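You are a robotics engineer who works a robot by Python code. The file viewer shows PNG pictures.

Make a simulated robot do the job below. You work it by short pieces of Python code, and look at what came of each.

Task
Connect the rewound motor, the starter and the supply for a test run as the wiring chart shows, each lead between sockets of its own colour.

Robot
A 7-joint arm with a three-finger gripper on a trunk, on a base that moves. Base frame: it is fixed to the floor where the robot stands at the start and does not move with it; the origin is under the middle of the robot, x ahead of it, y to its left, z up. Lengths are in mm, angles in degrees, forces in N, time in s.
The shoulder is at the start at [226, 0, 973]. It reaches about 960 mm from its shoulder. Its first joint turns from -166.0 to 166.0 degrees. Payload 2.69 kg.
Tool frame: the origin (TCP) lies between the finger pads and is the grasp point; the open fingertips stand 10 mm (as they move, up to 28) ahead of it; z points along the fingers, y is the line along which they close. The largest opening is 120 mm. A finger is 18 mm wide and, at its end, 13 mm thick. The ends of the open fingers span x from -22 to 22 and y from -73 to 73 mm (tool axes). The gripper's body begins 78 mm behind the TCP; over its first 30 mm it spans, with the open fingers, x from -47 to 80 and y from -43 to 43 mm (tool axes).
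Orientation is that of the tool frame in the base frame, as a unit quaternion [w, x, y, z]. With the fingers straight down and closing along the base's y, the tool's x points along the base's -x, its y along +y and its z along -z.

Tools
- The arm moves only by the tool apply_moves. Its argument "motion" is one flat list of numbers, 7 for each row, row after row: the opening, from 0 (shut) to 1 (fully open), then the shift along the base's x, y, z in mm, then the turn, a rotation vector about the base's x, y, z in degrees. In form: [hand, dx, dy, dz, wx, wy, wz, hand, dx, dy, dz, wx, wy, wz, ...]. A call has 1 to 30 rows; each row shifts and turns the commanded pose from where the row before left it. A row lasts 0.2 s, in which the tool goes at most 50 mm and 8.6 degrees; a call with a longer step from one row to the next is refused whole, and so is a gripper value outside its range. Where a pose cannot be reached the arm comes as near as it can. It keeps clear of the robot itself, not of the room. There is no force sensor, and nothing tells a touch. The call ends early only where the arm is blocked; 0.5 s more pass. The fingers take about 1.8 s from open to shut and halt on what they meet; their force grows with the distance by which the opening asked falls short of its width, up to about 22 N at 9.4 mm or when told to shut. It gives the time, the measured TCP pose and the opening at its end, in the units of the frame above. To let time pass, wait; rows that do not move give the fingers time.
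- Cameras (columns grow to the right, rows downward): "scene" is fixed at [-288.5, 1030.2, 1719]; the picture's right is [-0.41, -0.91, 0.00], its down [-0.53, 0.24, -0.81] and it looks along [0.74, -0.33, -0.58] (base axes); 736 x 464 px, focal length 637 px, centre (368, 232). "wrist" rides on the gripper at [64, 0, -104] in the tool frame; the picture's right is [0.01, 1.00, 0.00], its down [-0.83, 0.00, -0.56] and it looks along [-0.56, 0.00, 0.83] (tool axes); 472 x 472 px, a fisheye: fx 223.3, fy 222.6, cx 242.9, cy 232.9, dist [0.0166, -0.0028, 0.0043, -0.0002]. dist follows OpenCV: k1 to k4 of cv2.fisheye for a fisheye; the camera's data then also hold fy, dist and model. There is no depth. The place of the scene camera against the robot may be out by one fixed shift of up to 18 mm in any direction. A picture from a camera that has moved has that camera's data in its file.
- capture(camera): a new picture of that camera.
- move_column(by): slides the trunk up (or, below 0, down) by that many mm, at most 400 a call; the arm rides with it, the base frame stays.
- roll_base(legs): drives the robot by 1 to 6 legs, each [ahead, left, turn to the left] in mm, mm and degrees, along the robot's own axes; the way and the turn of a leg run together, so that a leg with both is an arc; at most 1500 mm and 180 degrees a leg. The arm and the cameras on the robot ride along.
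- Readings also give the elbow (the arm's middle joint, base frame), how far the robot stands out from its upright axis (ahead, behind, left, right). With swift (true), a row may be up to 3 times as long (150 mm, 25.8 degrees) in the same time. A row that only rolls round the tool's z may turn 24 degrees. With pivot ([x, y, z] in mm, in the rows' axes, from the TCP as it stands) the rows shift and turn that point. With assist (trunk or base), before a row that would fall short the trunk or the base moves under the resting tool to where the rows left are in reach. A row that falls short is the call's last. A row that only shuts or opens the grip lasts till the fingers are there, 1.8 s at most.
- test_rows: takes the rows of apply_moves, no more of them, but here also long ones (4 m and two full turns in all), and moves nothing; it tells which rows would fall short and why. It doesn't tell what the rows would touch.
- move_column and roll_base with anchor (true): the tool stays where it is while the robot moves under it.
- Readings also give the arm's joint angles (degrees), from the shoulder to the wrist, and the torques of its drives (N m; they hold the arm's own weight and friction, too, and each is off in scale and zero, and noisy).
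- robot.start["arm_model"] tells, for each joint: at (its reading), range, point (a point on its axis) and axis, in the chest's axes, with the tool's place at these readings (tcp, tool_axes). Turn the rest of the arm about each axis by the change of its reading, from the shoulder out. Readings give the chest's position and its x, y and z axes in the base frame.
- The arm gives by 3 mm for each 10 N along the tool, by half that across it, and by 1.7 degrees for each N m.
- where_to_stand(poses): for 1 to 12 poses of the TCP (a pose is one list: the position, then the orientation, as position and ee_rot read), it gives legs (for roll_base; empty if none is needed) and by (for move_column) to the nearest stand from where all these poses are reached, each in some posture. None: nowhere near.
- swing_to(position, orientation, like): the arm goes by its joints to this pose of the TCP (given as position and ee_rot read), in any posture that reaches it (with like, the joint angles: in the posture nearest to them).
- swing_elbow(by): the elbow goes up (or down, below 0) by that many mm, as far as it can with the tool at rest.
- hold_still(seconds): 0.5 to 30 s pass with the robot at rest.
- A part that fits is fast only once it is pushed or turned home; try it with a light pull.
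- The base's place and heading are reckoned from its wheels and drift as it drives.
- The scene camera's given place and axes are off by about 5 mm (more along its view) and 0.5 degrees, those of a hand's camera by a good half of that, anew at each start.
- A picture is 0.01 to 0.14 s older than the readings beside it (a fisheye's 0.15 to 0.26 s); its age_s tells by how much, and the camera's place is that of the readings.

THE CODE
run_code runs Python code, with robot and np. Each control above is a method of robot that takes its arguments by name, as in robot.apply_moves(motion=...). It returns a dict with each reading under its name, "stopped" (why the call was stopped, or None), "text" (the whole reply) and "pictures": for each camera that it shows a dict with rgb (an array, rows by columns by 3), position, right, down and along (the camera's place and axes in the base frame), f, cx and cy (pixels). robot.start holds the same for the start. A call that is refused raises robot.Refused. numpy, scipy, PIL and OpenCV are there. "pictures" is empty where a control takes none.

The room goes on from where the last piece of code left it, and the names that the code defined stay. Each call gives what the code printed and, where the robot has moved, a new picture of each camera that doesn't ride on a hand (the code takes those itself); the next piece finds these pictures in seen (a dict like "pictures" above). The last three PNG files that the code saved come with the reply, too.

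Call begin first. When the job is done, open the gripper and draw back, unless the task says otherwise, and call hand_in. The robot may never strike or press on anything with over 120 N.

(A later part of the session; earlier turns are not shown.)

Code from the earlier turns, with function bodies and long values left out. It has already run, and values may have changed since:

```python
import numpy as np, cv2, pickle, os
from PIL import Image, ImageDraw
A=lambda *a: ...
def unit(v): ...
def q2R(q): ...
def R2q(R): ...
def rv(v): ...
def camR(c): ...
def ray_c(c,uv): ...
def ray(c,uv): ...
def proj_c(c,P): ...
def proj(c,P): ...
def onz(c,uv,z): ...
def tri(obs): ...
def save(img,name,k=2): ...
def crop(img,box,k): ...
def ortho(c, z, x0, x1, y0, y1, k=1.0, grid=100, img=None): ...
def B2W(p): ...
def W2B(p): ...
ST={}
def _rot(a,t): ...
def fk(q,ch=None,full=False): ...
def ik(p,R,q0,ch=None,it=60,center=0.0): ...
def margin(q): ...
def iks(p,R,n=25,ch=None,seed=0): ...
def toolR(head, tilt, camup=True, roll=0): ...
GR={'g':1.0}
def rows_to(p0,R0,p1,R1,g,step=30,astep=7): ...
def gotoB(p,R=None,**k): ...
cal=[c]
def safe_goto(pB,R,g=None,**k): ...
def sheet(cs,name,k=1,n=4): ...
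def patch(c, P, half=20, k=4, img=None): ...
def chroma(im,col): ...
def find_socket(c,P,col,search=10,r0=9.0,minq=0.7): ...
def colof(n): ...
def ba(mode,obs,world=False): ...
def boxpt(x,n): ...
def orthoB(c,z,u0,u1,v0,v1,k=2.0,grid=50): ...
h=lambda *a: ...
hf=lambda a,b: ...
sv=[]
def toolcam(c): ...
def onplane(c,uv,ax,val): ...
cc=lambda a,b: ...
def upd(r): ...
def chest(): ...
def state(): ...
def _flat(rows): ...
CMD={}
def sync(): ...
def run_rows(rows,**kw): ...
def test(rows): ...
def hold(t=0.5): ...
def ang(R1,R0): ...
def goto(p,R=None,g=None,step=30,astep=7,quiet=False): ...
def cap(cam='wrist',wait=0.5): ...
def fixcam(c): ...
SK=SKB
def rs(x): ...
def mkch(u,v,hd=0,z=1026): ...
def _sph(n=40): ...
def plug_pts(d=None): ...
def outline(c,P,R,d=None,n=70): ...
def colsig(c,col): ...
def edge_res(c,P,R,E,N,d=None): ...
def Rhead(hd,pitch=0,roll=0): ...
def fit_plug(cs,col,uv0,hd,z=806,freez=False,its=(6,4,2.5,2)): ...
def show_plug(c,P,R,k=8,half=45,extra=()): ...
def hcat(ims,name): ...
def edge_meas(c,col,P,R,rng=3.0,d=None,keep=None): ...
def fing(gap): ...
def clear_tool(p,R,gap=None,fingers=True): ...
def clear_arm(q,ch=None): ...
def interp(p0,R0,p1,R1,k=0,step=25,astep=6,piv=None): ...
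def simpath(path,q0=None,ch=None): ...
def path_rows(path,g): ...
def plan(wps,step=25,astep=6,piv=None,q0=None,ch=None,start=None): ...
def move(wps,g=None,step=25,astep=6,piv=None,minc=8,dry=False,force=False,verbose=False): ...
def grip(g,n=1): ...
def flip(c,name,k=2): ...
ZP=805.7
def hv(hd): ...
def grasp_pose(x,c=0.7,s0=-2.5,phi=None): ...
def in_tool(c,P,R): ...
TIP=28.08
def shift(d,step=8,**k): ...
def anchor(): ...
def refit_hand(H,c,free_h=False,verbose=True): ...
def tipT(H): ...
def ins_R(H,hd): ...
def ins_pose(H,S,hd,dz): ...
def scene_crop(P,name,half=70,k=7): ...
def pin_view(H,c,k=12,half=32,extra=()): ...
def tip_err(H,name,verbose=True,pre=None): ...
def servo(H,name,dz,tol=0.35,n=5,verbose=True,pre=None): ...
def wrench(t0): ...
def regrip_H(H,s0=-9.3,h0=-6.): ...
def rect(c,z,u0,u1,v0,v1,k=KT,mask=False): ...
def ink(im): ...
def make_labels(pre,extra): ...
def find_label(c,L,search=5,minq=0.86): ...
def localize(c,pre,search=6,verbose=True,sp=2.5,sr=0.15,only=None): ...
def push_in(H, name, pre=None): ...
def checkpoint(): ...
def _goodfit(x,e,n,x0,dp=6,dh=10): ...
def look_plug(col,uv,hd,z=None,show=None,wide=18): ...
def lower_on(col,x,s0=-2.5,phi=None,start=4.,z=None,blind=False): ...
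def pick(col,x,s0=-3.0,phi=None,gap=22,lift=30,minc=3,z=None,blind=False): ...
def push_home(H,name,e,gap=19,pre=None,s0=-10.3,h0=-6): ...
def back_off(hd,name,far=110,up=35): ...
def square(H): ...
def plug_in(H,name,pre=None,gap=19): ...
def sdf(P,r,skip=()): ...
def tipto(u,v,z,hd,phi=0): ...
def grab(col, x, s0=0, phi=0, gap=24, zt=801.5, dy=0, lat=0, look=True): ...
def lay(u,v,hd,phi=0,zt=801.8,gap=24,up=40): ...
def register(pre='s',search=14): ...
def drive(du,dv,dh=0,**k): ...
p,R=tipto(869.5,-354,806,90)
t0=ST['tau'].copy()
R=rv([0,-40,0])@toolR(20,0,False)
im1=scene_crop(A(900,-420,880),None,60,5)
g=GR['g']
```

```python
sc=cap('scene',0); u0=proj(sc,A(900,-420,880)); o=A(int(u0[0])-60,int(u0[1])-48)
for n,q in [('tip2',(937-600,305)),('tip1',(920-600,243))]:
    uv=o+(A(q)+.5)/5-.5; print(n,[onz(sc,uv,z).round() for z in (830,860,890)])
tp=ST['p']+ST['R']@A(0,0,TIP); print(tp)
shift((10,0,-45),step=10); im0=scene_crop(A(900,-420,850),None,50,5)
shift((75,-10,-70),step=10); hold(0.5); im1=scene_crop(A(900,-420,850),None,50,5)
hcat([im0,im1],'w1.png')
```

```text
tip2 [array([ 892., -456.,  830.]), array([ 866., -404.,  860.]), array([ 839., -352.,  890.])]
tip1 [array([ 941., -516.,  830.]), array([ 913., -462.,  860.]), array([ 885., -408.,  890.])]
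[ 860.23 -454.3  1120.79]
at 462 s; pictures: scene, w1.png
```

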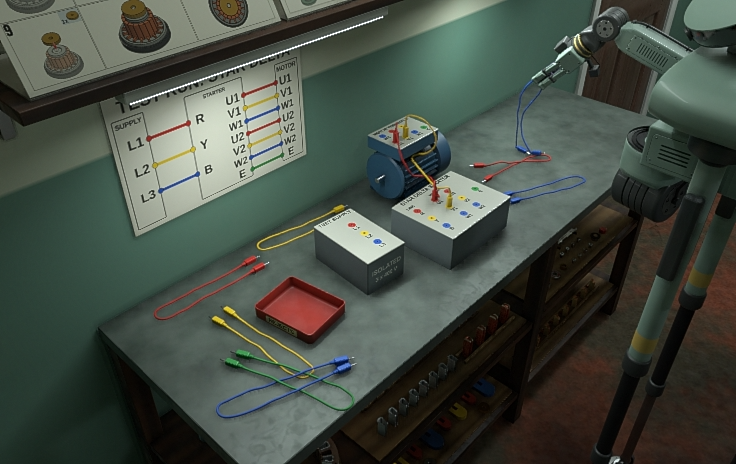

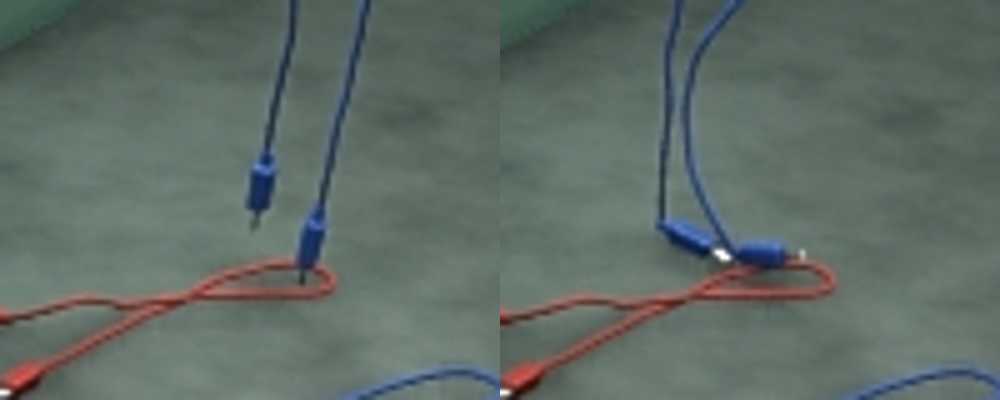

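```python
R=rv([0,-50,0])@toolR(0,0,False)
T=lambda u,v,z,R:(A(u,v,z)-TIP*R[:,2],R)
move([T(930,-465,1115,R),T(1000,-440,1105,R)],step=12,astep=4); hold(1.5); im0=scene_crop(A(980,-430,850),None,50,5)
R2=rv([0,-25,0])@toolR(0,0,False); R3=toolR(-90,15,False)@rv([0,0,-90])
move([T(1000,-455,1065,R),T(995,-540,985,R2),T(975,-620,880,R2),T(965,-660,812,R2)],step=12,astep=4,minc=3); hold(0.5)
grip(20/120); shift((0,0,50)); hold()
hcat([im0,scene_crop(A(980,-500,830),None,70,4)],'w1.png'); state()
```

```text
t 479.4 p [ 954.13 -659.39  887.6 ] z [ 0.43  0.   -0.9 ] x [-0.9   0.   -0.43] gap 19.5 q [ 81.6  94.2 -83.4  54.  101.4 -75.5 -28.6] elbow [ 554.47 -459.88 1051.4 ] base [ 248.5  -110.     -0.28] chest 1022.8
at 479 s; pictures: scene, w1.png
```

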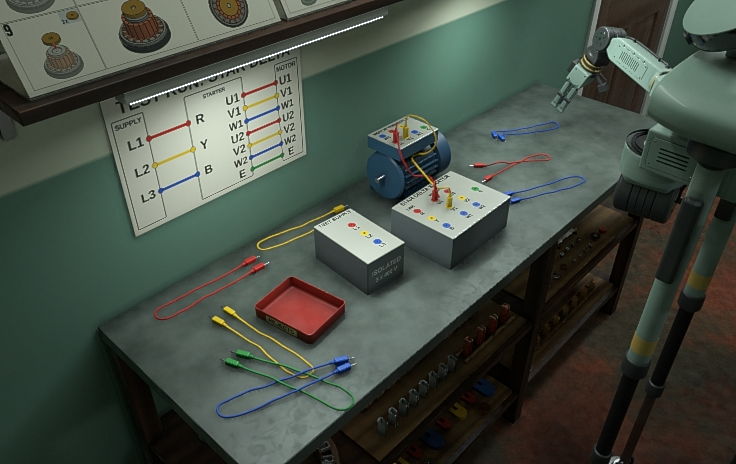

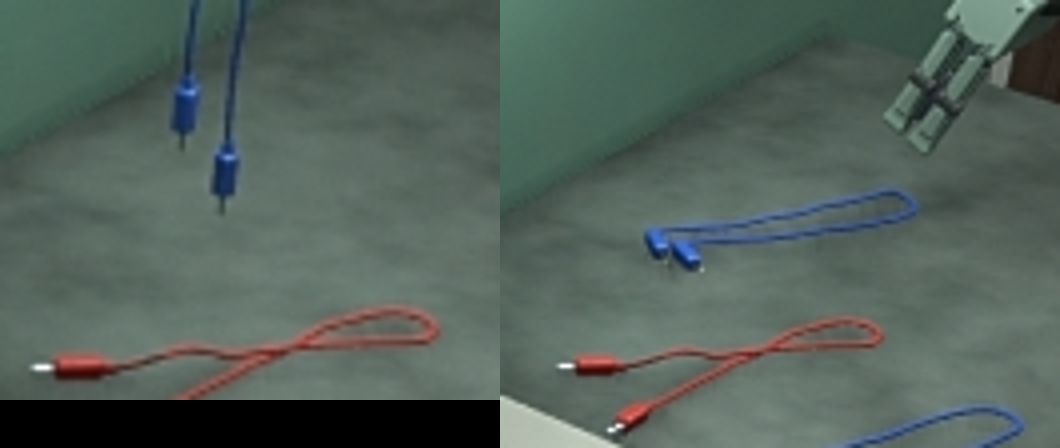

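```python
move([((1000,-330,960),toolR(0,0,False))],g=1.0); hold(1)
c=cap(); orthoB(c,805,780,1120,-520,-150,2.4,50).save('w1.png'); grip(22/120)
```

```text
at 486 s; pictures: scene, w1.png
```

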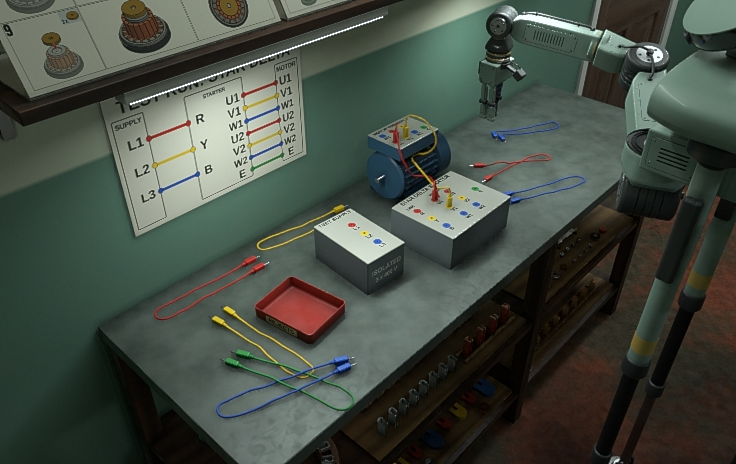

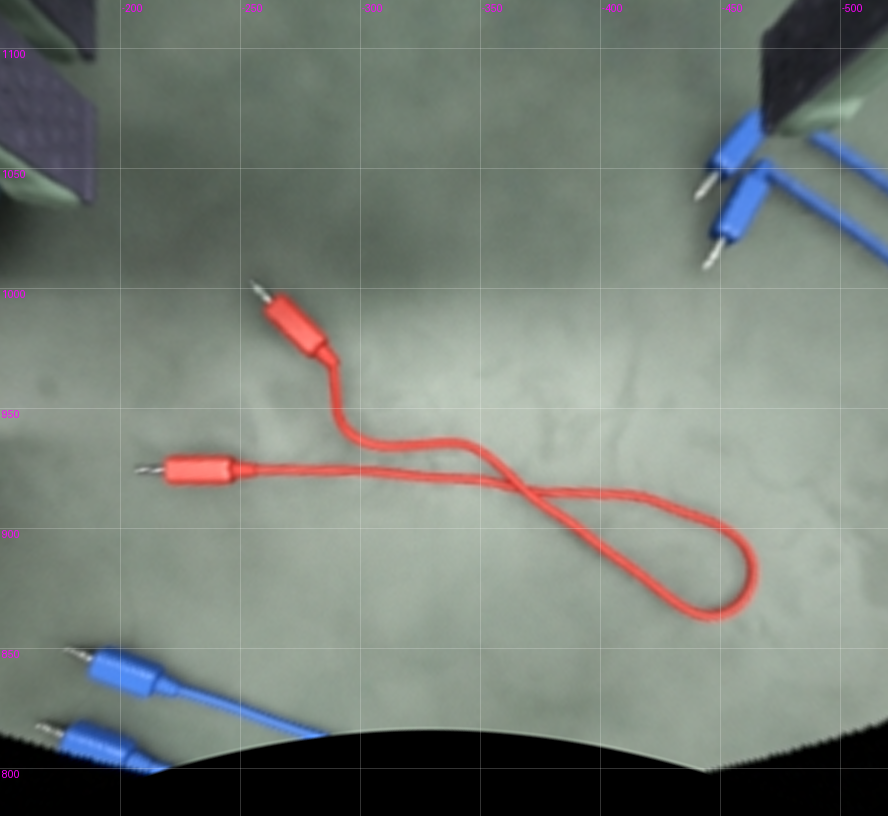

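```python
x,e,n=fit_plug([c],'r',(984,-273),45,ZP); print(x,e,n)
move([grasp_pose(x,60)])
H=square(pick('r',x)); pi,Ri=ins_pose(H,SK['sU2'],88,35)
move([((930,-290,950),toolR(0,15,False)),((870,-230,985),toolR(-90,10,False)),(pi+A(0,-50,20),Ri),(pi,Ri)],step=20,astep=5)
e,cl=tip_err(H,'sU2'); hcat([crop(cl['rgb'][::-1,::-1].copy(),(60,100,420,400),1.8),scene_crop(A(920,-120,880),None,85,4)],'w1.png'); state()
```

```text
[ 983.78 -273.79  805.7    44.45] 0.17075021146052916 [56]
  plug [ 983.8  -273.66  805.7    45.51] 0.3 [55]
  touch [(-0.08, 6.7)] clear 0 tip z 800.1 plug in tool [-2.07 -0.45 29.87] yaw 0.5
refit ds,dy,dyaw [ 1.25 -0.25 -1.  ] rms 0.53 54 P [-3.26 -0.25 30.26] axis [-0.95 -0.02  0.31]
  loc sW2 sW1 sB sw2 sw1 sv2 d [-1.64 -2.05 -1.97 -0.05 -0.02  0.16] sd [0.4  0.39 0.69] chi 0.44
  tip-socket [ 0.83 -0.48 33.78] tau [-0.35 16.25  8.17  2.81  1.62  0.84 -0.05]
t 510.8 p [887.27 -23.3  964.2 ] z [ 0.03  0.95 -0.31] x [0.01 0.31 0.95] gap 12.1 q [ 73.9  67.7 -74.6 118.2 130.4 -64.4 128.4] elbow [ 593.26 -423.53  902.9 ] base [ 248.5  -110.     -0.28] chest 1030.1
at 511 s; pictures: scene, pick.png, w1.png
```

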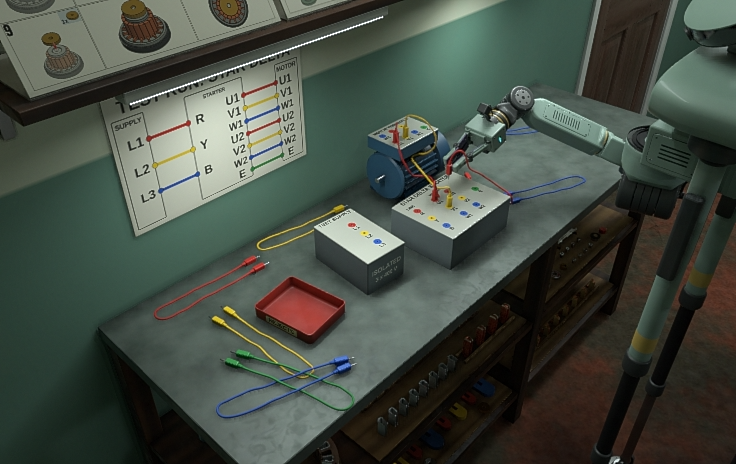

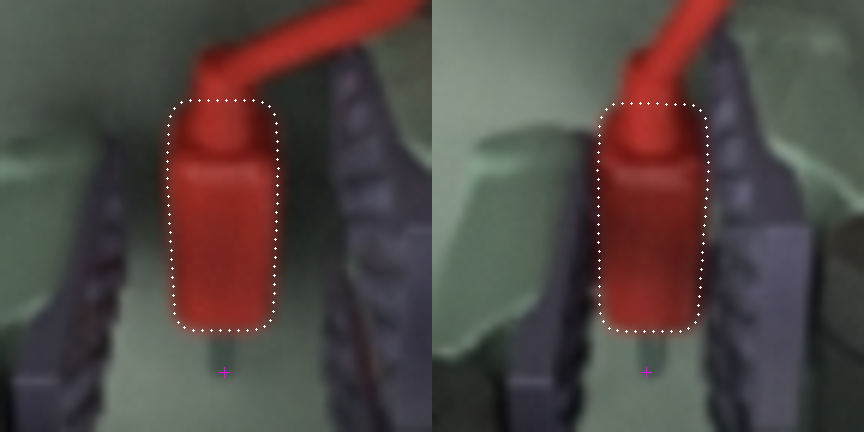

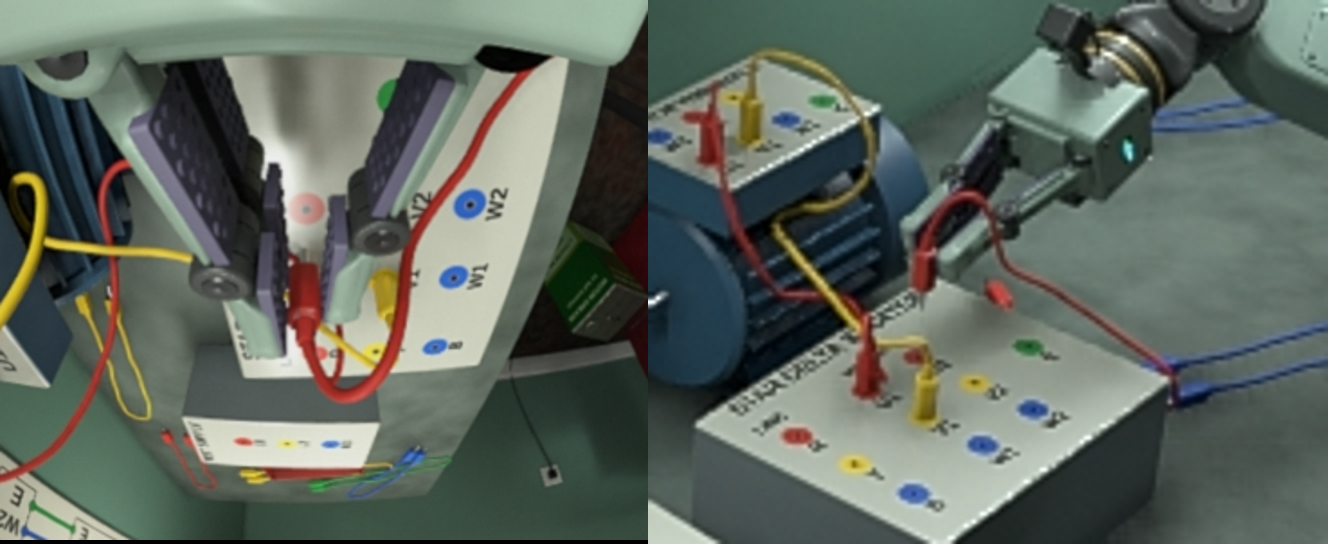

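```python
plug_in(H,'sU2'); back_off(88,'sU2',130,45)
hcat([Image.open('home.png').copy(),scene_crop(A(900,-80,900),None,75,3)],'home.png')
move([((880,-230,1000),toolR(90,20)),((900,-240,950),toolR(0,0,False))],g=70/120)
c=cap(); orthoB(c,805,720,1020,-400,-50,2.2,50).save('w1.png')
```

```text
over sU2 [0.09 0.15 3.61] marks 8 sd [0.33 0.19 0.32]
  in: room 10.3 last [-16.36  -0.07   0.09 -10.37  12.6   12.  ] entry [-2.36 -0.07  0.08 -1.08  0.28  9.  ]
  home: gap 12.3 from -10.4 travel,F [[0.1, 5.1], [-0.9, 8.1], [-2.6, 8.4], [-2.8, 13.0], [-2.8, 18.4]] => depth 13.2 finger over panel 3.6 pull -0.3 moved 0.04
at 549 s; pictures: scene, home.png, w1.png
```

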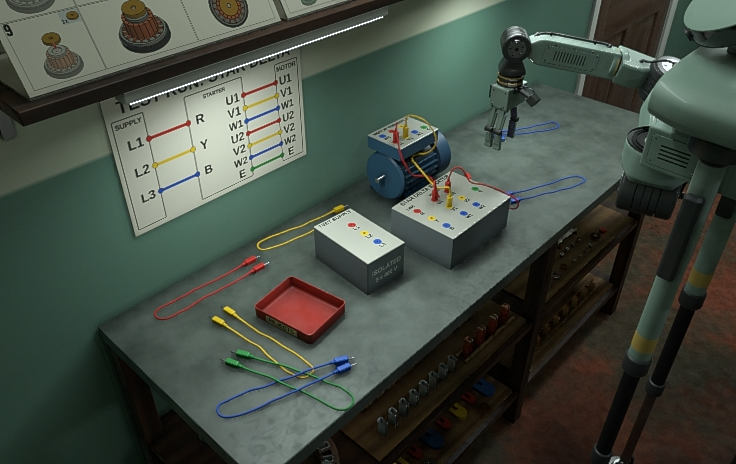

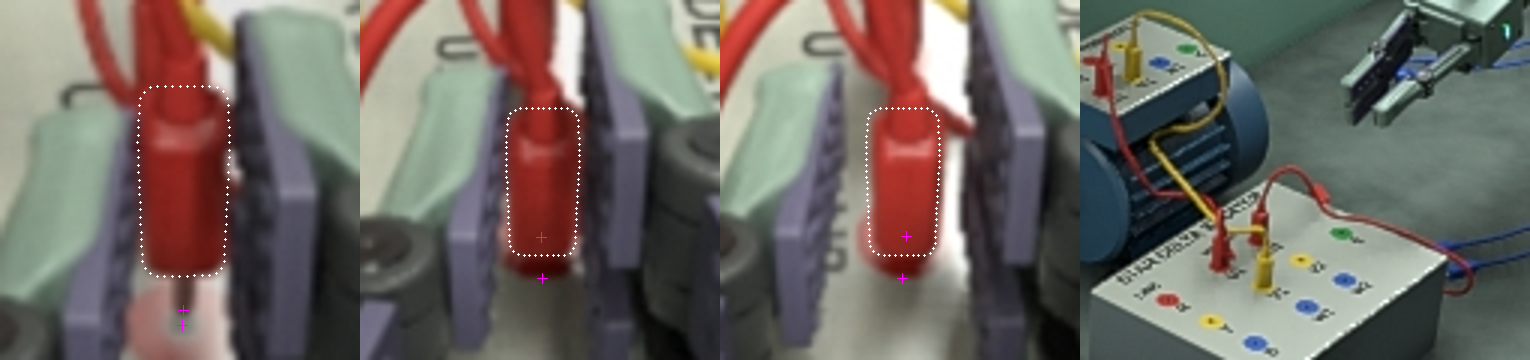

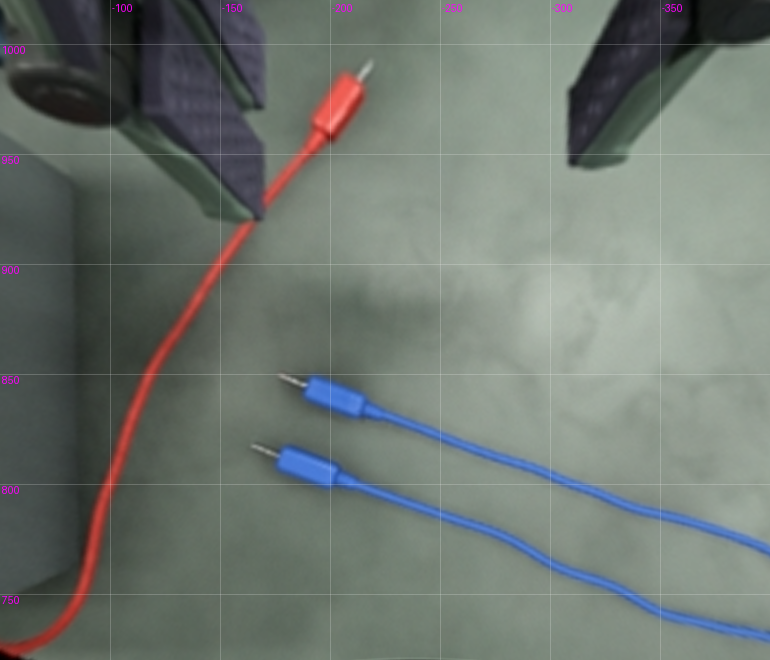

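```python
x,e,n=fit_plug([c],'r',(972,-204),-36,ZP); print(x,e,n); grip(22/120)
move([grasp_pose(x,70)])
H=square(pick('r',x)); pi,Ri=ins_pose(H,SK['mU2'],88,35)
move([((900,-215,980),toolR(-60,15,False)),((960,-220,1060),Ri),(pi+A(0,-110,25),Ri),(pi,Ri)],step=20,astep=5)
e,cl=tip_err(H,'mU2'); hcat([crop(cl['rgb'][::-1,::-1].copy(),(60,100,420,400),1.8),scene_crop(A(960,-30,950),None,85,4)],'w1.png'); state(); os.remove('pick.png')
```

```text
[ 970.51 -203.72  805.7   -34.67] 0.1674208462537623 [55]
  plug [ 970.17 -203.87  805.7   -35.37] 0.2 [55]
  touch [(0.1, 3.4)] clear 0 tip z 800.8 plug in tool [-2.37 -0.1  29.83] yaw -0.2
refit ds,dy,dyaw [-0.21 -0.13 -0.54] rms 0.79 55 P [-2.17 -0.13 29.77] axis [-0.95 -0.01  0.31]
  loc mU2 mV2 mv2 mv1 t4 d [-1.31  0.36  0.14 -0.   -0.02  0.06] sd [0.2  0.27 0.5 ] chi 0.29
  tip-socket [ 0.36 -1.14 33.62] tau [-0.24 26.69  8.58  2.99  2.    0.61 -0.06]
t 572.4 p [1082.8  -42.2 1046.4] z [ 0.03  0.95 -0.31] x [0.01 0.31 0.95] gap 12.0 q [ 45.5  83.7 -65.1  69.9 139.6 -77.5 117.1] elbow [ 745.44 -344.52 1000.7 ] base [ 248.5  -110.     -0.28] chest 1025.0
at 572 s; pictures: scene, w1.png
```

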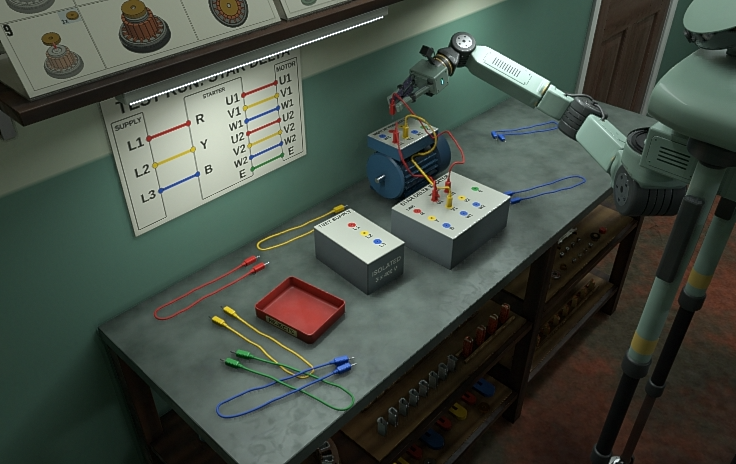

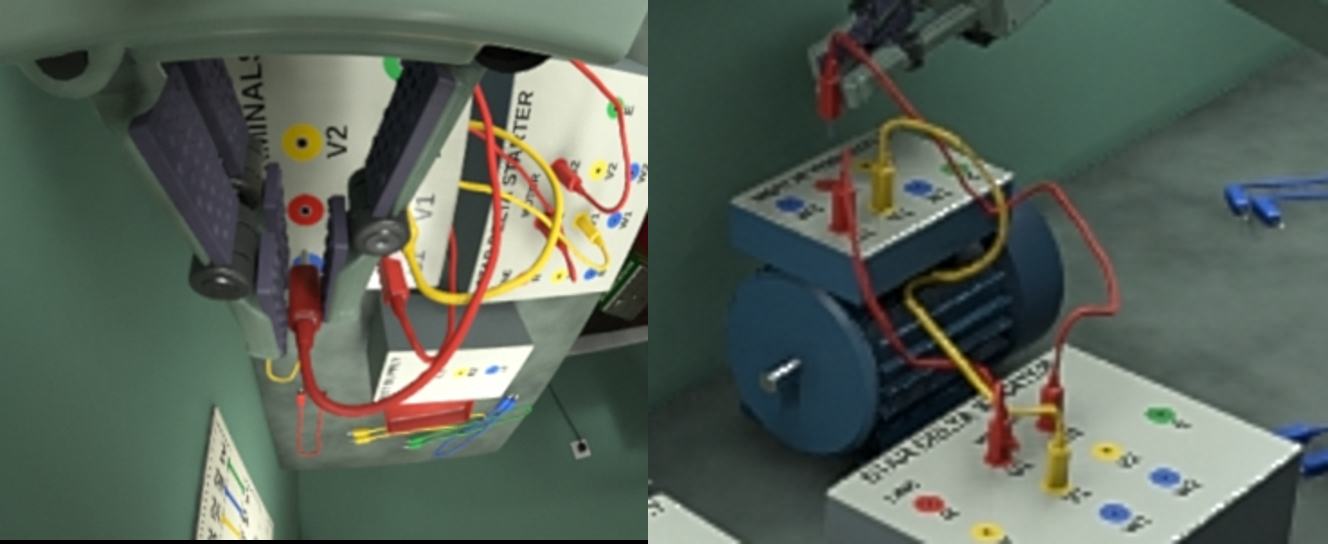

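```python
plug_in(H,'mU2'); back_off(88,'mU2',150,45)
c=cap(); hcat([crop(c['rgb'][::-1,::-1].copy(),(100,120,440,400),2),scene_crop(A(960,-30,950),None,85,4)],'w1.png')
```

```text
over mU2 [0.37 0.3  3.98] marks 2 sd [0.35 0.48 0.77]
  in: room 9.1 last [-11.99   0.14  -0.54  -8.62  10.13   2.  ] entry [-1.99  0.34 -0.85 -2.44  2.42  2.  ]
  home: gap 12.1 from -8.4 travel,F [[-0.1, 4.4], [-0.3, 8.4], [-2.4, 8.4], [-4.0, 8.2], [-4.3, 11.6], [-4.2, 14.0], [-4.3, 18.3]] => depth 12.7 finger over panel 3.9 pull -0.2 moved -0.27
at 613 s; pictures: scene, home.png, w1.png
```

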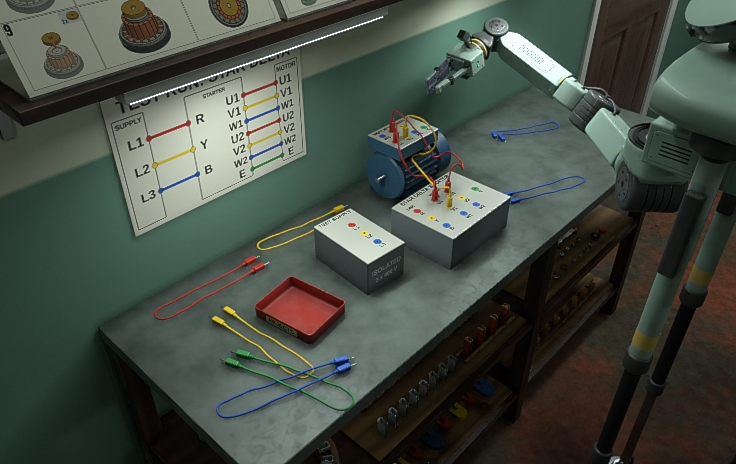

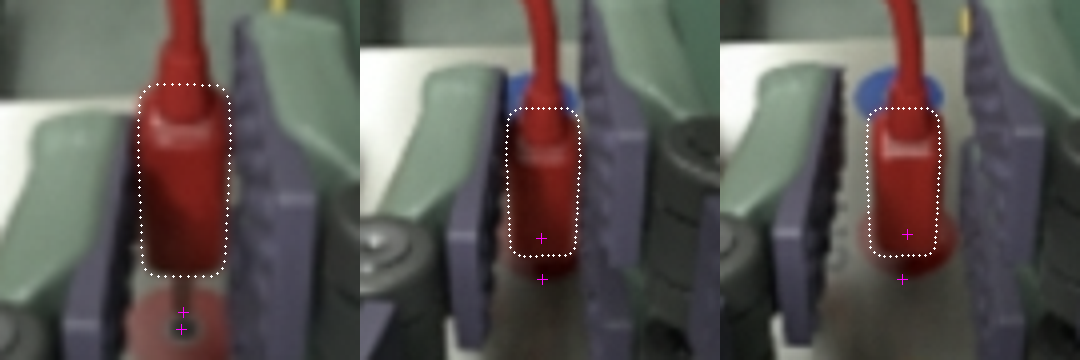

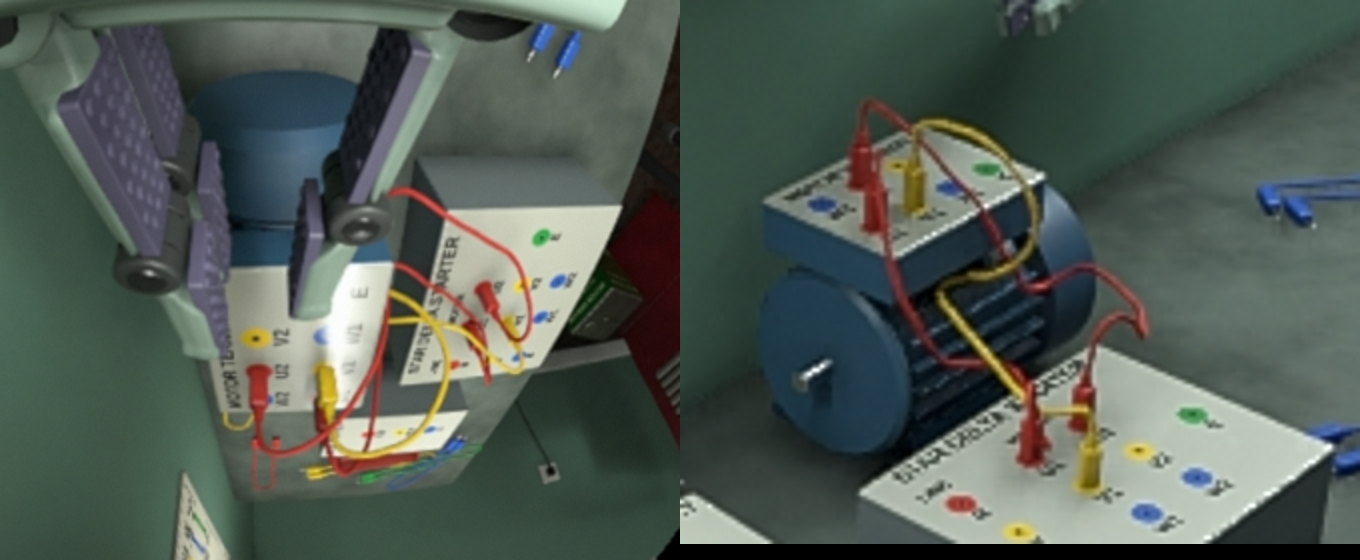

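```python
hcat([orthoB(cal[0],0,-500,800,-400,1500,0.45,200),orthoB(sv[1],0,-500,800,-400,1500,0.45,200)],'w1.png')
move([((900,-230,1080),toolR(88,40)),((800,-180,1060),toolR(-60,0,False)),((780,-100,1060),toolR(0,0,False))],g=1.0); state()
```

```text
t 619.4 p [ 779.4   -98.01 1060.4 ] z [ 0. -0. -1.] x [-1.  0. -0.] gap 119.5 q [  65.5  109.2  -53.4  122.8  127.3 -107.3   68.8] elbow [ 632.41 -402.45 1165.9 ] base [ 248.5  -110.     -0.28] chest 1029.8
at 619 s; pictures: scene, w1.png
```

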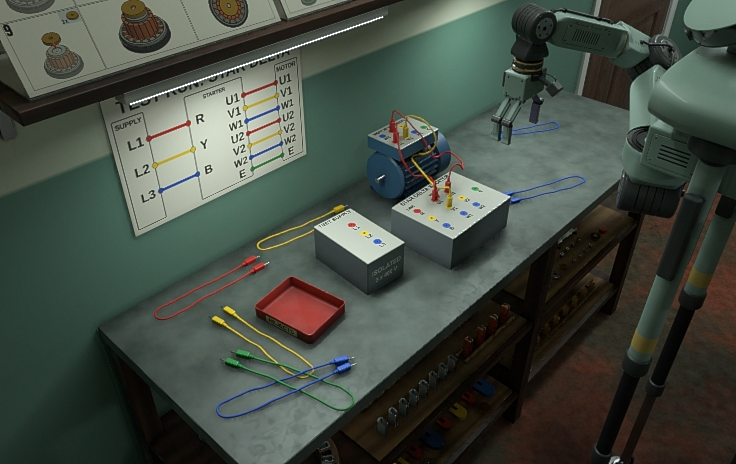

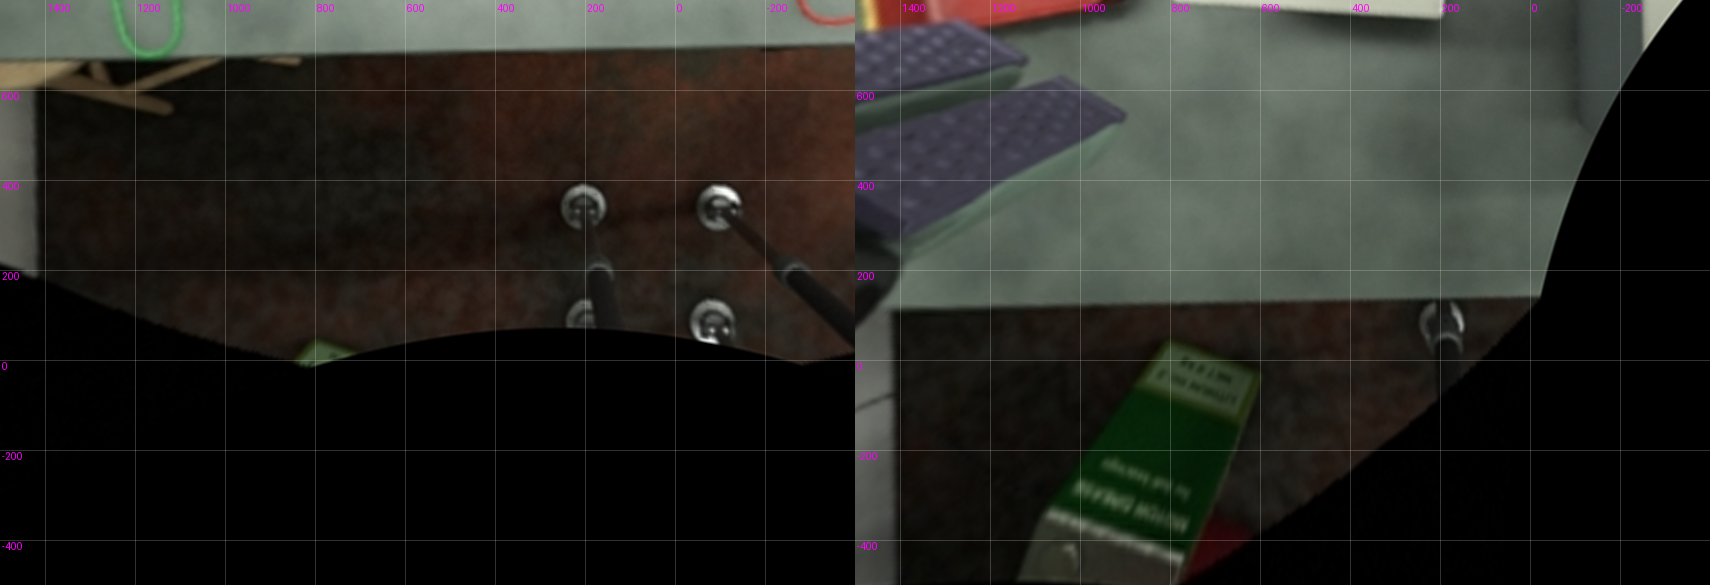

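```python
drive(10,460); state()
move([((830,120,1060),toolR(0,0,False))]); cl=register(search=20); 
sv2=[]
for p_,R_ in [((900,275,965),toolR(0,0,False)),((900,300,955),toolR(-70,0,False)),((940,250,960),toolR(60,0,False)),((960,270,950),toolR(0,25,False))]:
    move([(A(p_[0],p_[1],1020),R_),(p_,R_)]); sv2.append(cap())
move([((860,450,1000),toolR(0,0,False)),((830,600,930),toolR(0,0,False))]); c=cap(); state()
orthoB(c,803,635,1040,460,780,3,50).save('w1.png'); sheet(sv2,'w2.png',0.8)
```

```text
t 624.0 p [ 789.17  365.49 1059.8 ] z [ 0. -0. -1.] x [-1.  0. -0.] gap 119.5 q [  65.6  109.1  -53.4  122.8  127.3 -107.3   68.9] elbow [ 640.59   59.   1169.1 ] base [257.   357.79  -0.38] chest 1030.8
  loc sW2 sW1 sB sR sY sw2 sw1 sb sv1 su2 sr sy t0 t1 t2 t3 d [ 1.99  1.45 -1.17  0.08 -0.    0.42] sd [0.39 0.43 0.34] chi 0.39
  plan {'err': np.float64(0.0), 'margin': 9, 'arm': (14, 'lamp'), 'tool': (5, 'lamp'), 'q': array([  69.13,  109.97,  -69.6 ,  107.54,  115.72, -102.09,   44.73]), 'k': 0}
  plan {'err': np.float64(0.0), 'margin': 14, 'arm': (31, 'lamp'), 'tool': (21, 'lamp'), 'q': array([ 69.64, 105.41, -73.92, 112.35, 110.55, -98.4 ,  46.35]), 'k': 0}
  test: every row is in reach
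Traceback (most recent call last):
  File "code73", line 6, in <module>
    move([(A(p_[0],p_[1],1020),R_),(p_,R_)]); sv2.append(cap())
    ~~~~^^^^^^^^^^^^^^^^^^^^^^^^^^^^^^^^^^^^
RuntimeError: move not made
at 627 s; pictures: scene
```

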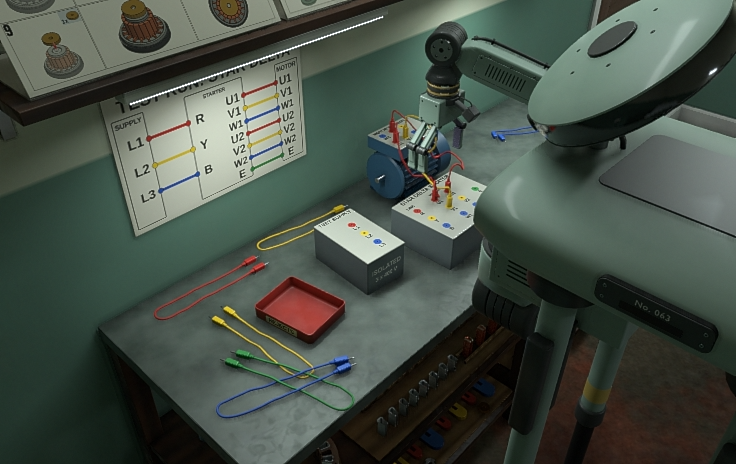

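```python
sv2=[]
move([((830,260,1020),None)])
for p_,R_ in [((900,275,965),toolR(0,0,False)),((900,300,960),toolR(-70,0,False)),((930,280,965),toolR(50,0,False)),((960,270,950),toolR(0,25,False))]:
    move([(p_,R_)]); sv2.append(cap())
move([((860,450,980),toolR(0,0,False)),((830,600,930),toolR(0,0,False))]); c=cap(); state()
orthoB(c,803,635,1040,460,780,3,50).save('w1.png'); sheet(sv2,'w2.png',0.7)
```

```text
t 647.2 p [828.41 596.33 929.4 ] z [ 0.  0. -1.] x [-1. -0.  0.] gap 119.5 q [ 25.6 109.  -80.8 115.  111.  -89.9  90.9] elbow [ 800.91  236.37 1150.8 ] base [257.27 355.07   0.04] chest 1029.6
at 647 s; pictures: scene, w1.png, w2.png
```

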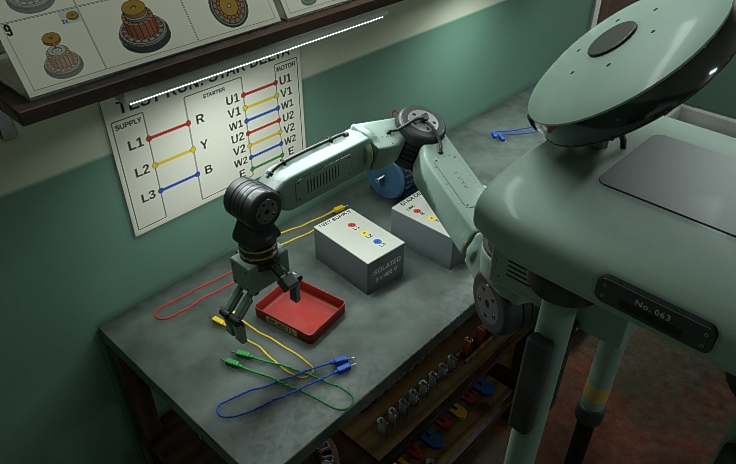

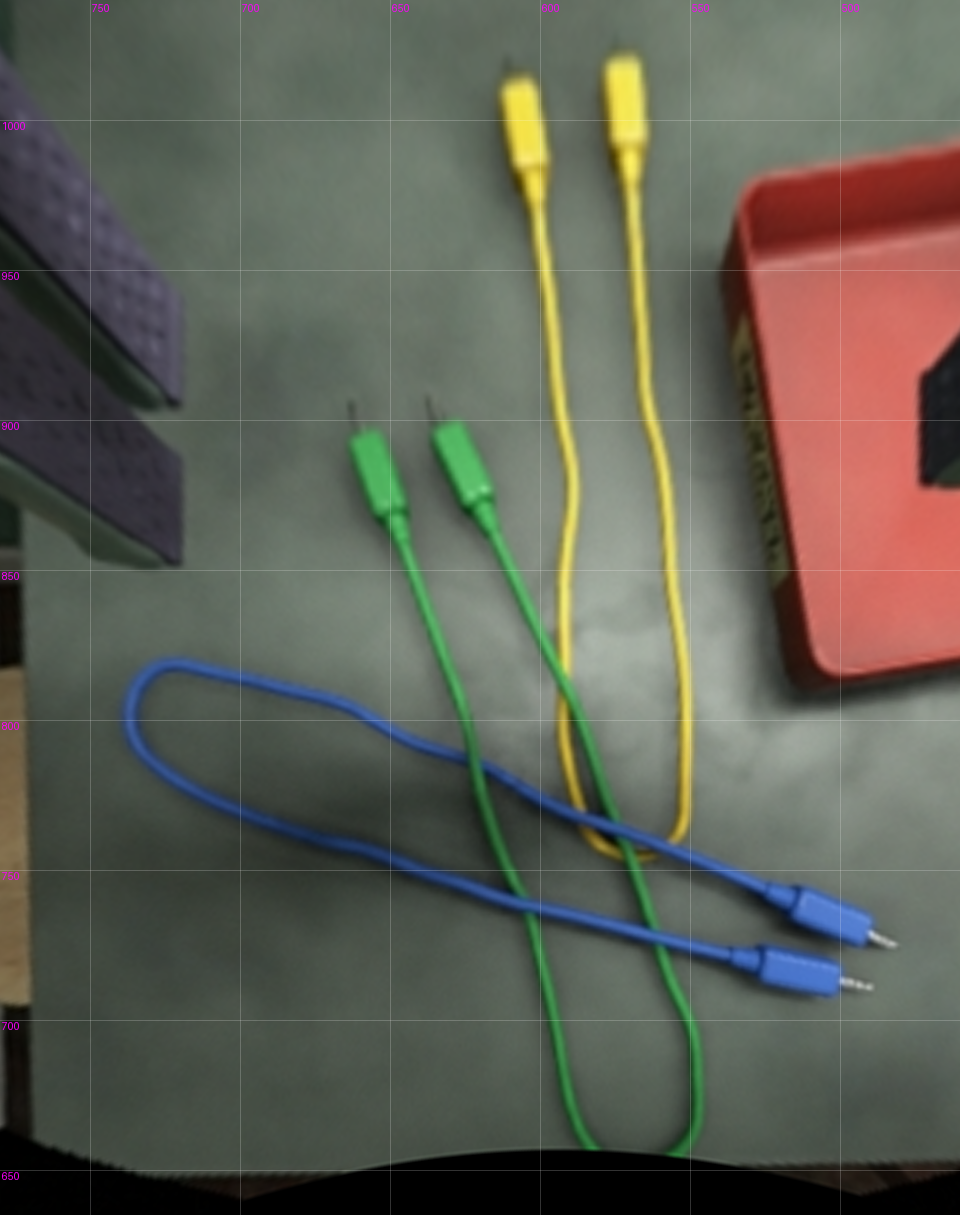

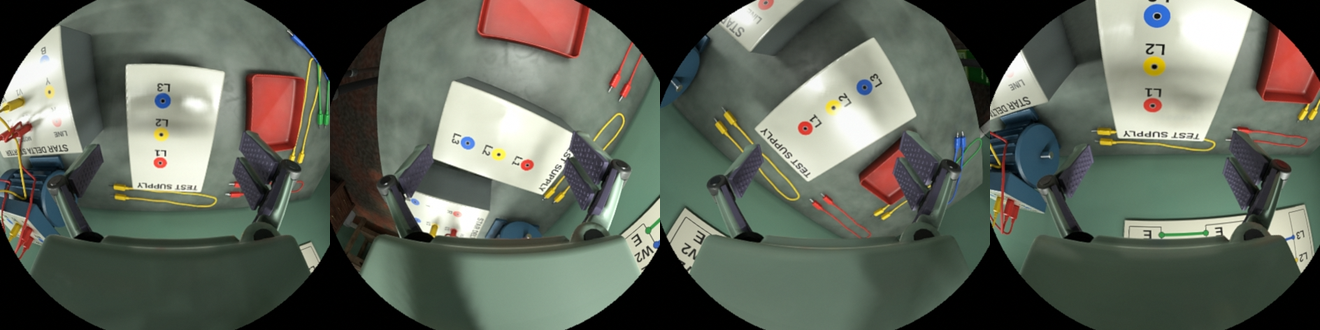

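```python
lib27=r'''
def grab_cable(u,v,hd,gap=18,zt=800.3,phi=0):
    if abs(ST['gap']-gap)>2: grip(gap/120)
    move([tipto(u,v,zt+25,hd,phi)],minc=3); hold()
    p,R=tipto(u,v,zt+7,hd,phi); goto(CMD['p']+p-ST['p'],R,step=6); hold(); t0=ST['tau'].copy()
    shift((0,0,tipto(0,0,zt,hd,phi)[0][2]-ST['p'][2]),step=3); hold(); F=wrench(t0)[2]
    grip(0); hold(); CMD['p']=ST['p'].copy(); print('  cable grasp F',round(F,1),'gap',ST['gap'])
    if not 2.5<ST['gap']<5.5: raise RuntimeError('no cable')
def T(u,v,z,R): return A(u,v,z)-TIP*R[:,2],R
'''
open('lib.py','a').write(lib27); exec(lib27)
grip(18/120); move([tipto(752,640,860,70)])
grab_cable(750,638,71)
move([tipto(740,605,870,71),tipto(735,570,930,71),tipto(745,580,985,71)],step=12,astep=4); im0=scene_crop(A(780,620,850),None,70,4)
move([tipto(840,690,985,120),tipto(905,725,975,165)],step=12,astep=4); hold(1.5)
hcat([im0,scene_crop(A(850,680,850),None,70,4)],'w1.png')
```

```text
goto off by [ 0.17  0.07 -4.16] 0.31 
  cable grasp F -0.7 gap 3.6
at 670 s; pictures: scene, w1.png
```

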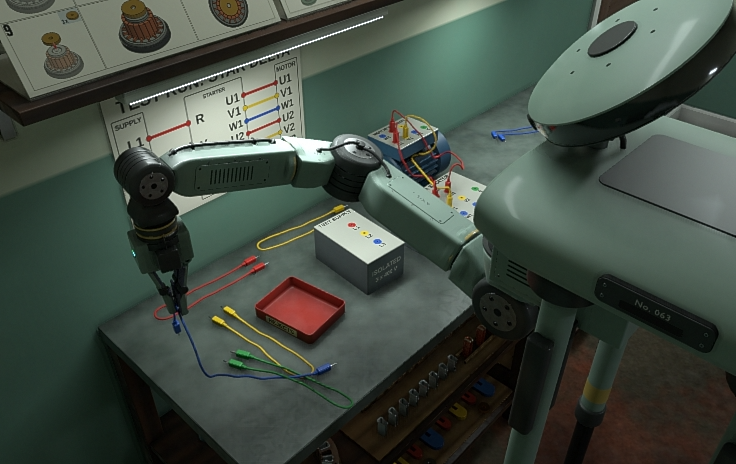

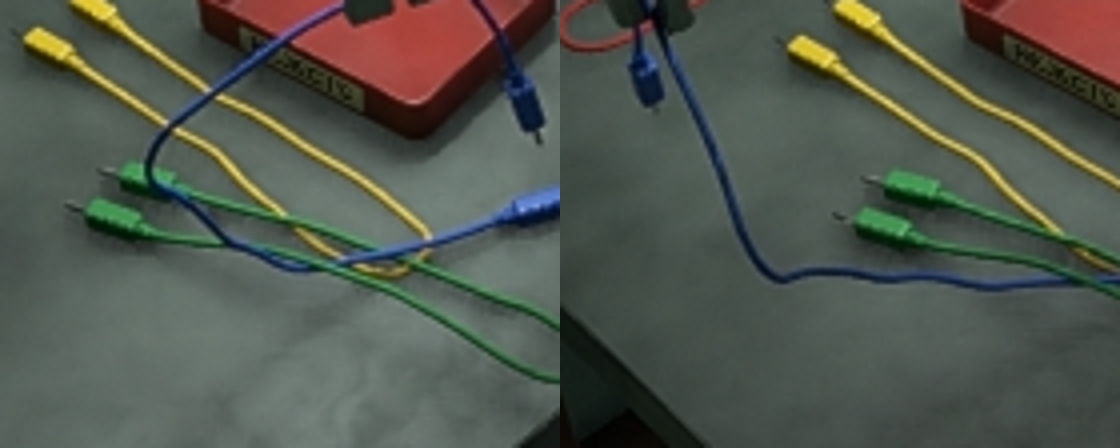

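```python
move([tipto(905,722,920,170),tipto(880,722,850,170),tipto(865,722,806,170)],step=12,astep=4,minc=2); grip(20/120); shift((0,0,40))
move([((850,680,930),toolR(90,0,False)),((850,600,930),toolR(0,0,False))],g=1.0); hold(); c=cap()
orthoB(c,803,635,1060,460,780,2.2,50).save('w1.png'); grip(22/120)
```

```text
at 688 s; pictures: scene, w1.png
```

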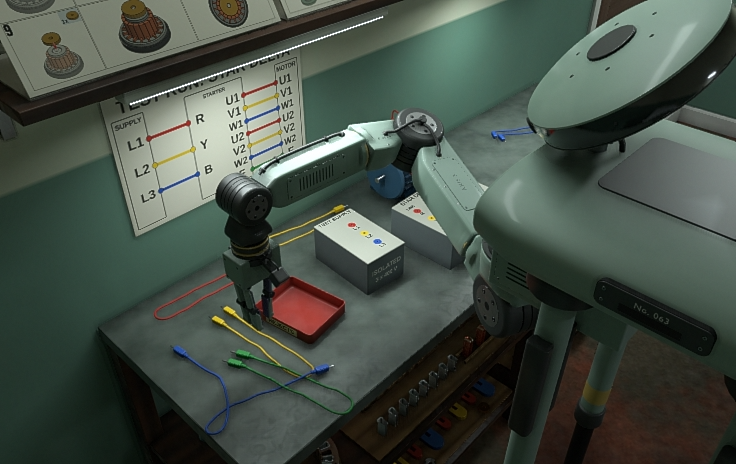

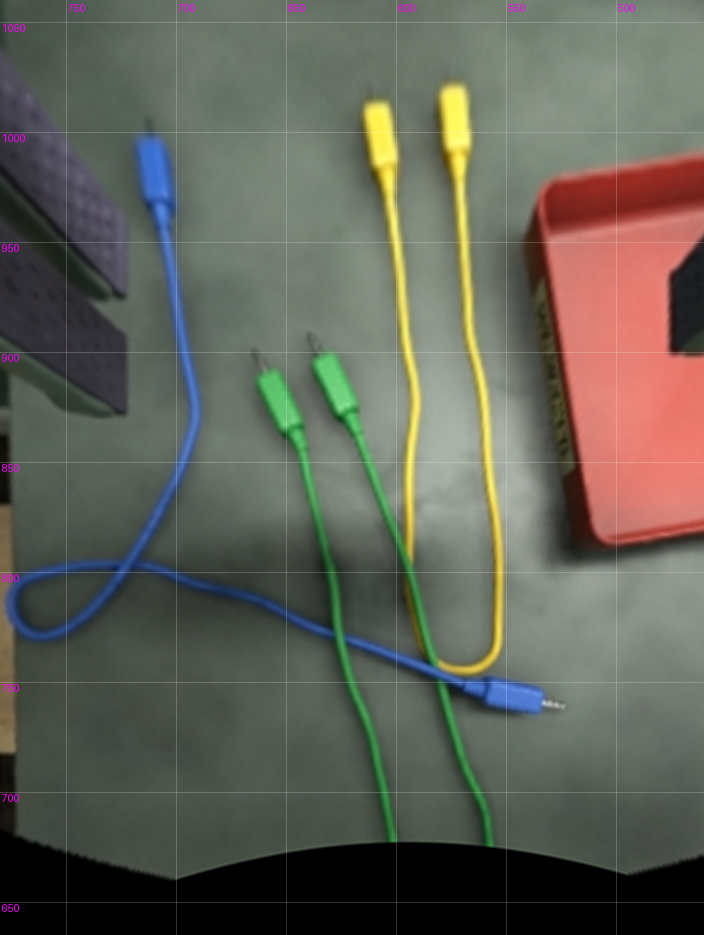

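```python
grip(16/120); move([tipto(825,636,870,90),tipto(825,636,850,191)])
grab_cable(825,637,191,gap=16)
move([tipto(805,630,900,191),tipto(740,570,940,150),tipto(695,470,900,100),tipto(688,440,850,92)],step=12,astep=4); hold(0.5); im0=scene_crop(A(700,500,830),None,70,4)
move([tipto(686,432,806,92)],step=10,minc=2); grip(18/120); shift((0,0,40))
move([((770,560,900),toolR(20,0,False))],g=1.0); hold(); c=cap()
hcat([im0,orthoB(c,803,630,930,320,780,1.6,50)],'w1.png'); grip(22/120)
```

```text
cable grasp F 0.7 gap 4.0
  plan {'err': np.float64(0.0), 'margin': 19, 'arm': (95, 'supply'), 'tool': (13, 'bench'), 'q': array([ 18.88, 102.76, -77.33, 114.83, 106.95, -95.82, -92.83]), 'k': 0}
  plan {'err': np.float64(0.0), 'margin': 18, 'arm': (146, 'lamp'), 'tool': (97, 'tray'), 'q': array([ 28.48, 106.22, -67.22, 127.76, 116.86, -97.07, -45.82]), 'k': 0}
  plan {'err': np.float64(0.0), 'margin': 1, 'arm': (152, 'lamp'), 'tool': (101, 'bench'), 'q': array([ 48.79, 103.15, -63.64, 145.9 , 119.09, -93.1 ,   0.94]), 'k': 0}
  plan {'err': np.float64(62.2), 'margin': 0, 'arm': (154, 'starter'), 'tool': (51, 'bench'), 'q': array([ 56.31,  99.68, -71.14, 147.  , 111.11, -89.9 ,   5.69]), 'k': 0}
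  test: would fall short: row 18, 19 (row 18: joint 4 at its end (1 is at the shoulder); short by 25.0 mm and 3.0 degrees; the last pose is in reach with the trunk moved by -100.0 mm; with assist the robot looks for a place from which the rows are in reach)
Traceback (most recent call last):
  File "code77", line 4, in <module>
    move([tipto(805,630,900,191),tipto(740,570,940,150),tipto(695,470,900,100),tipto(688,440,850,92)],step=12,astep=4); hold(0.5); im0=scene_crop(A(700,500,830),None,70,4)
    ~~~~^^^^^^^^^^^^^^^^^^^^^^^^^^^^^^^^^^^^^^^^^^^^^^^^^^^^^^^^^^^^^^^^^^^^^^^^^^^^^^^^^^^^^^^^^^^^^^^^^^^^^^^^^^^^^^
RuntimeError: move not made
at 705 s; pictures: scene
```

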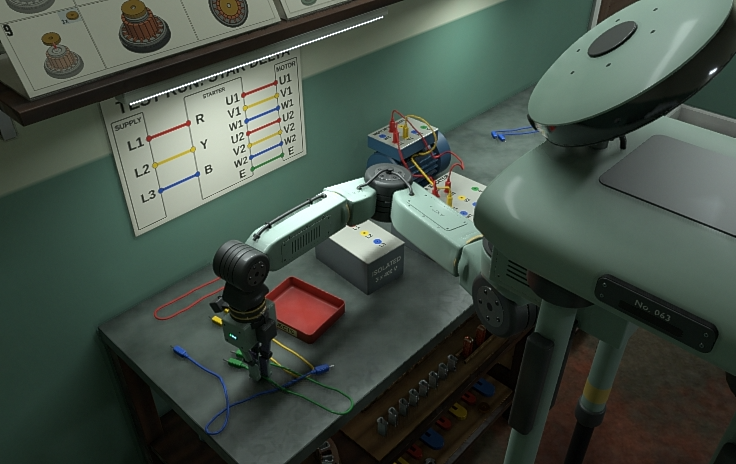

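```python
Rl=lambda hd,a=18: rv([0,a,0])@toolR(hd,0,False)
move([tipto(805,630,900,191),T(740,570,925,Rl(150,8)),T(695,470,880,Rl(100)),T(688,440,845,Rl(92))],step=12,astep=4); hold(0.5); im0=scene_crop(A(700,500,830),None,70,4)
move([T(686,432,811,Rl(92))],step=10,minc=2); grip(18/120); move([T(700,432,860,Rl(92))],minc=0)
move([((790,560,900),toolR(20,0,False))],g=1.0); hold(); c=cap()
hcat([im0,orthoB(c,803,630,930,320,780,1.6,50)],'w1.png'); grip(22/120)
```

```text
at 723 s; pictures: scene, w1.png
```

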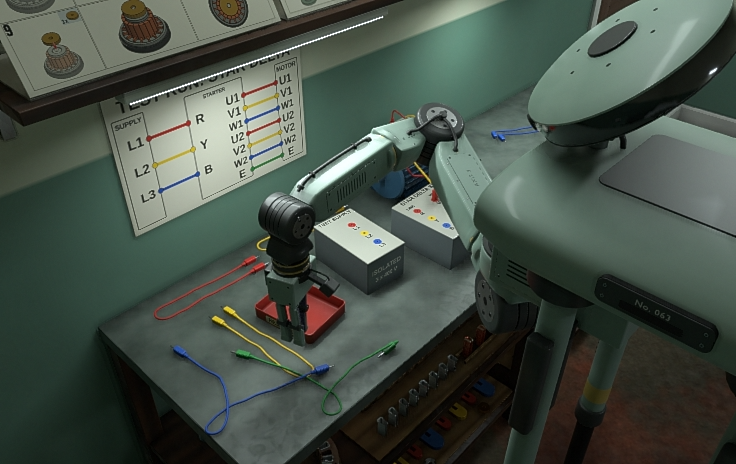

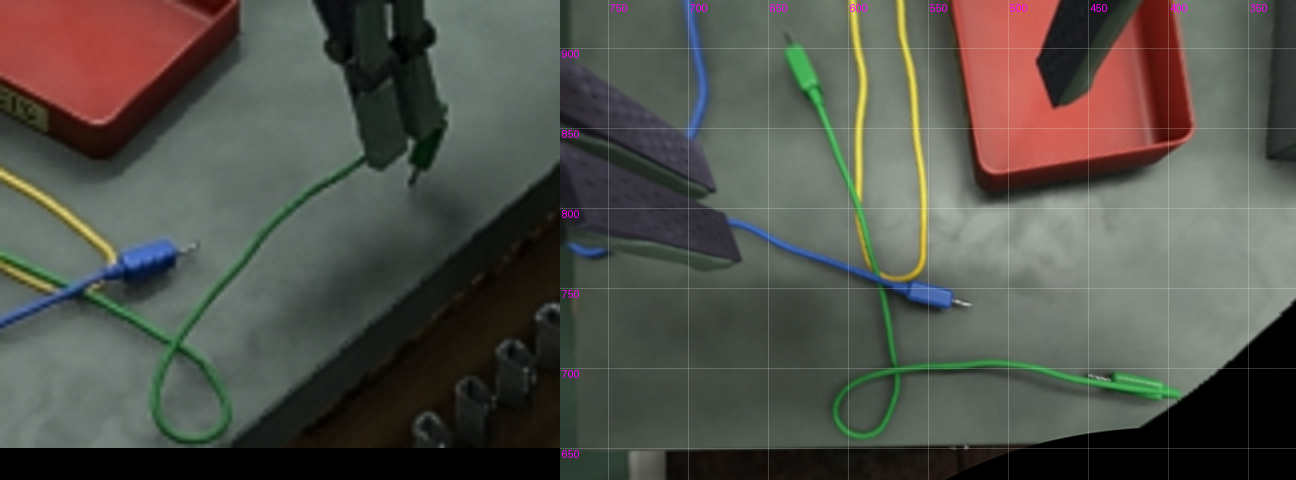

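```python
x,e,n=fit_plug([c],'b',(745,549),-101,ZP); print(x,e,n)
move([tipto(745,545,860,79)])
grab('b',x,s0=10,dy=180,gap=22,look=False)
move([tipto(790,590,880,110),tipto(900,660,870,160),tipto(985,668,825,178)],step=15,astep=5); lay(990,668,180,gap=20)
move([((960,600,900),toolR(90,0,False)),((1060,420,900),toolR(0,15,False))],g=60/120); hold(); c=cap()
orthoB(c,803,1020,1170,250,520,3,10).save('w1.png')
```

```text
[ 745.94  548.72  805.7  -104.18] 0.6190246680401785 [55]
  grabbed, gap 12.6
at 750 s; pictures: scene, pick.png, w1.png
```

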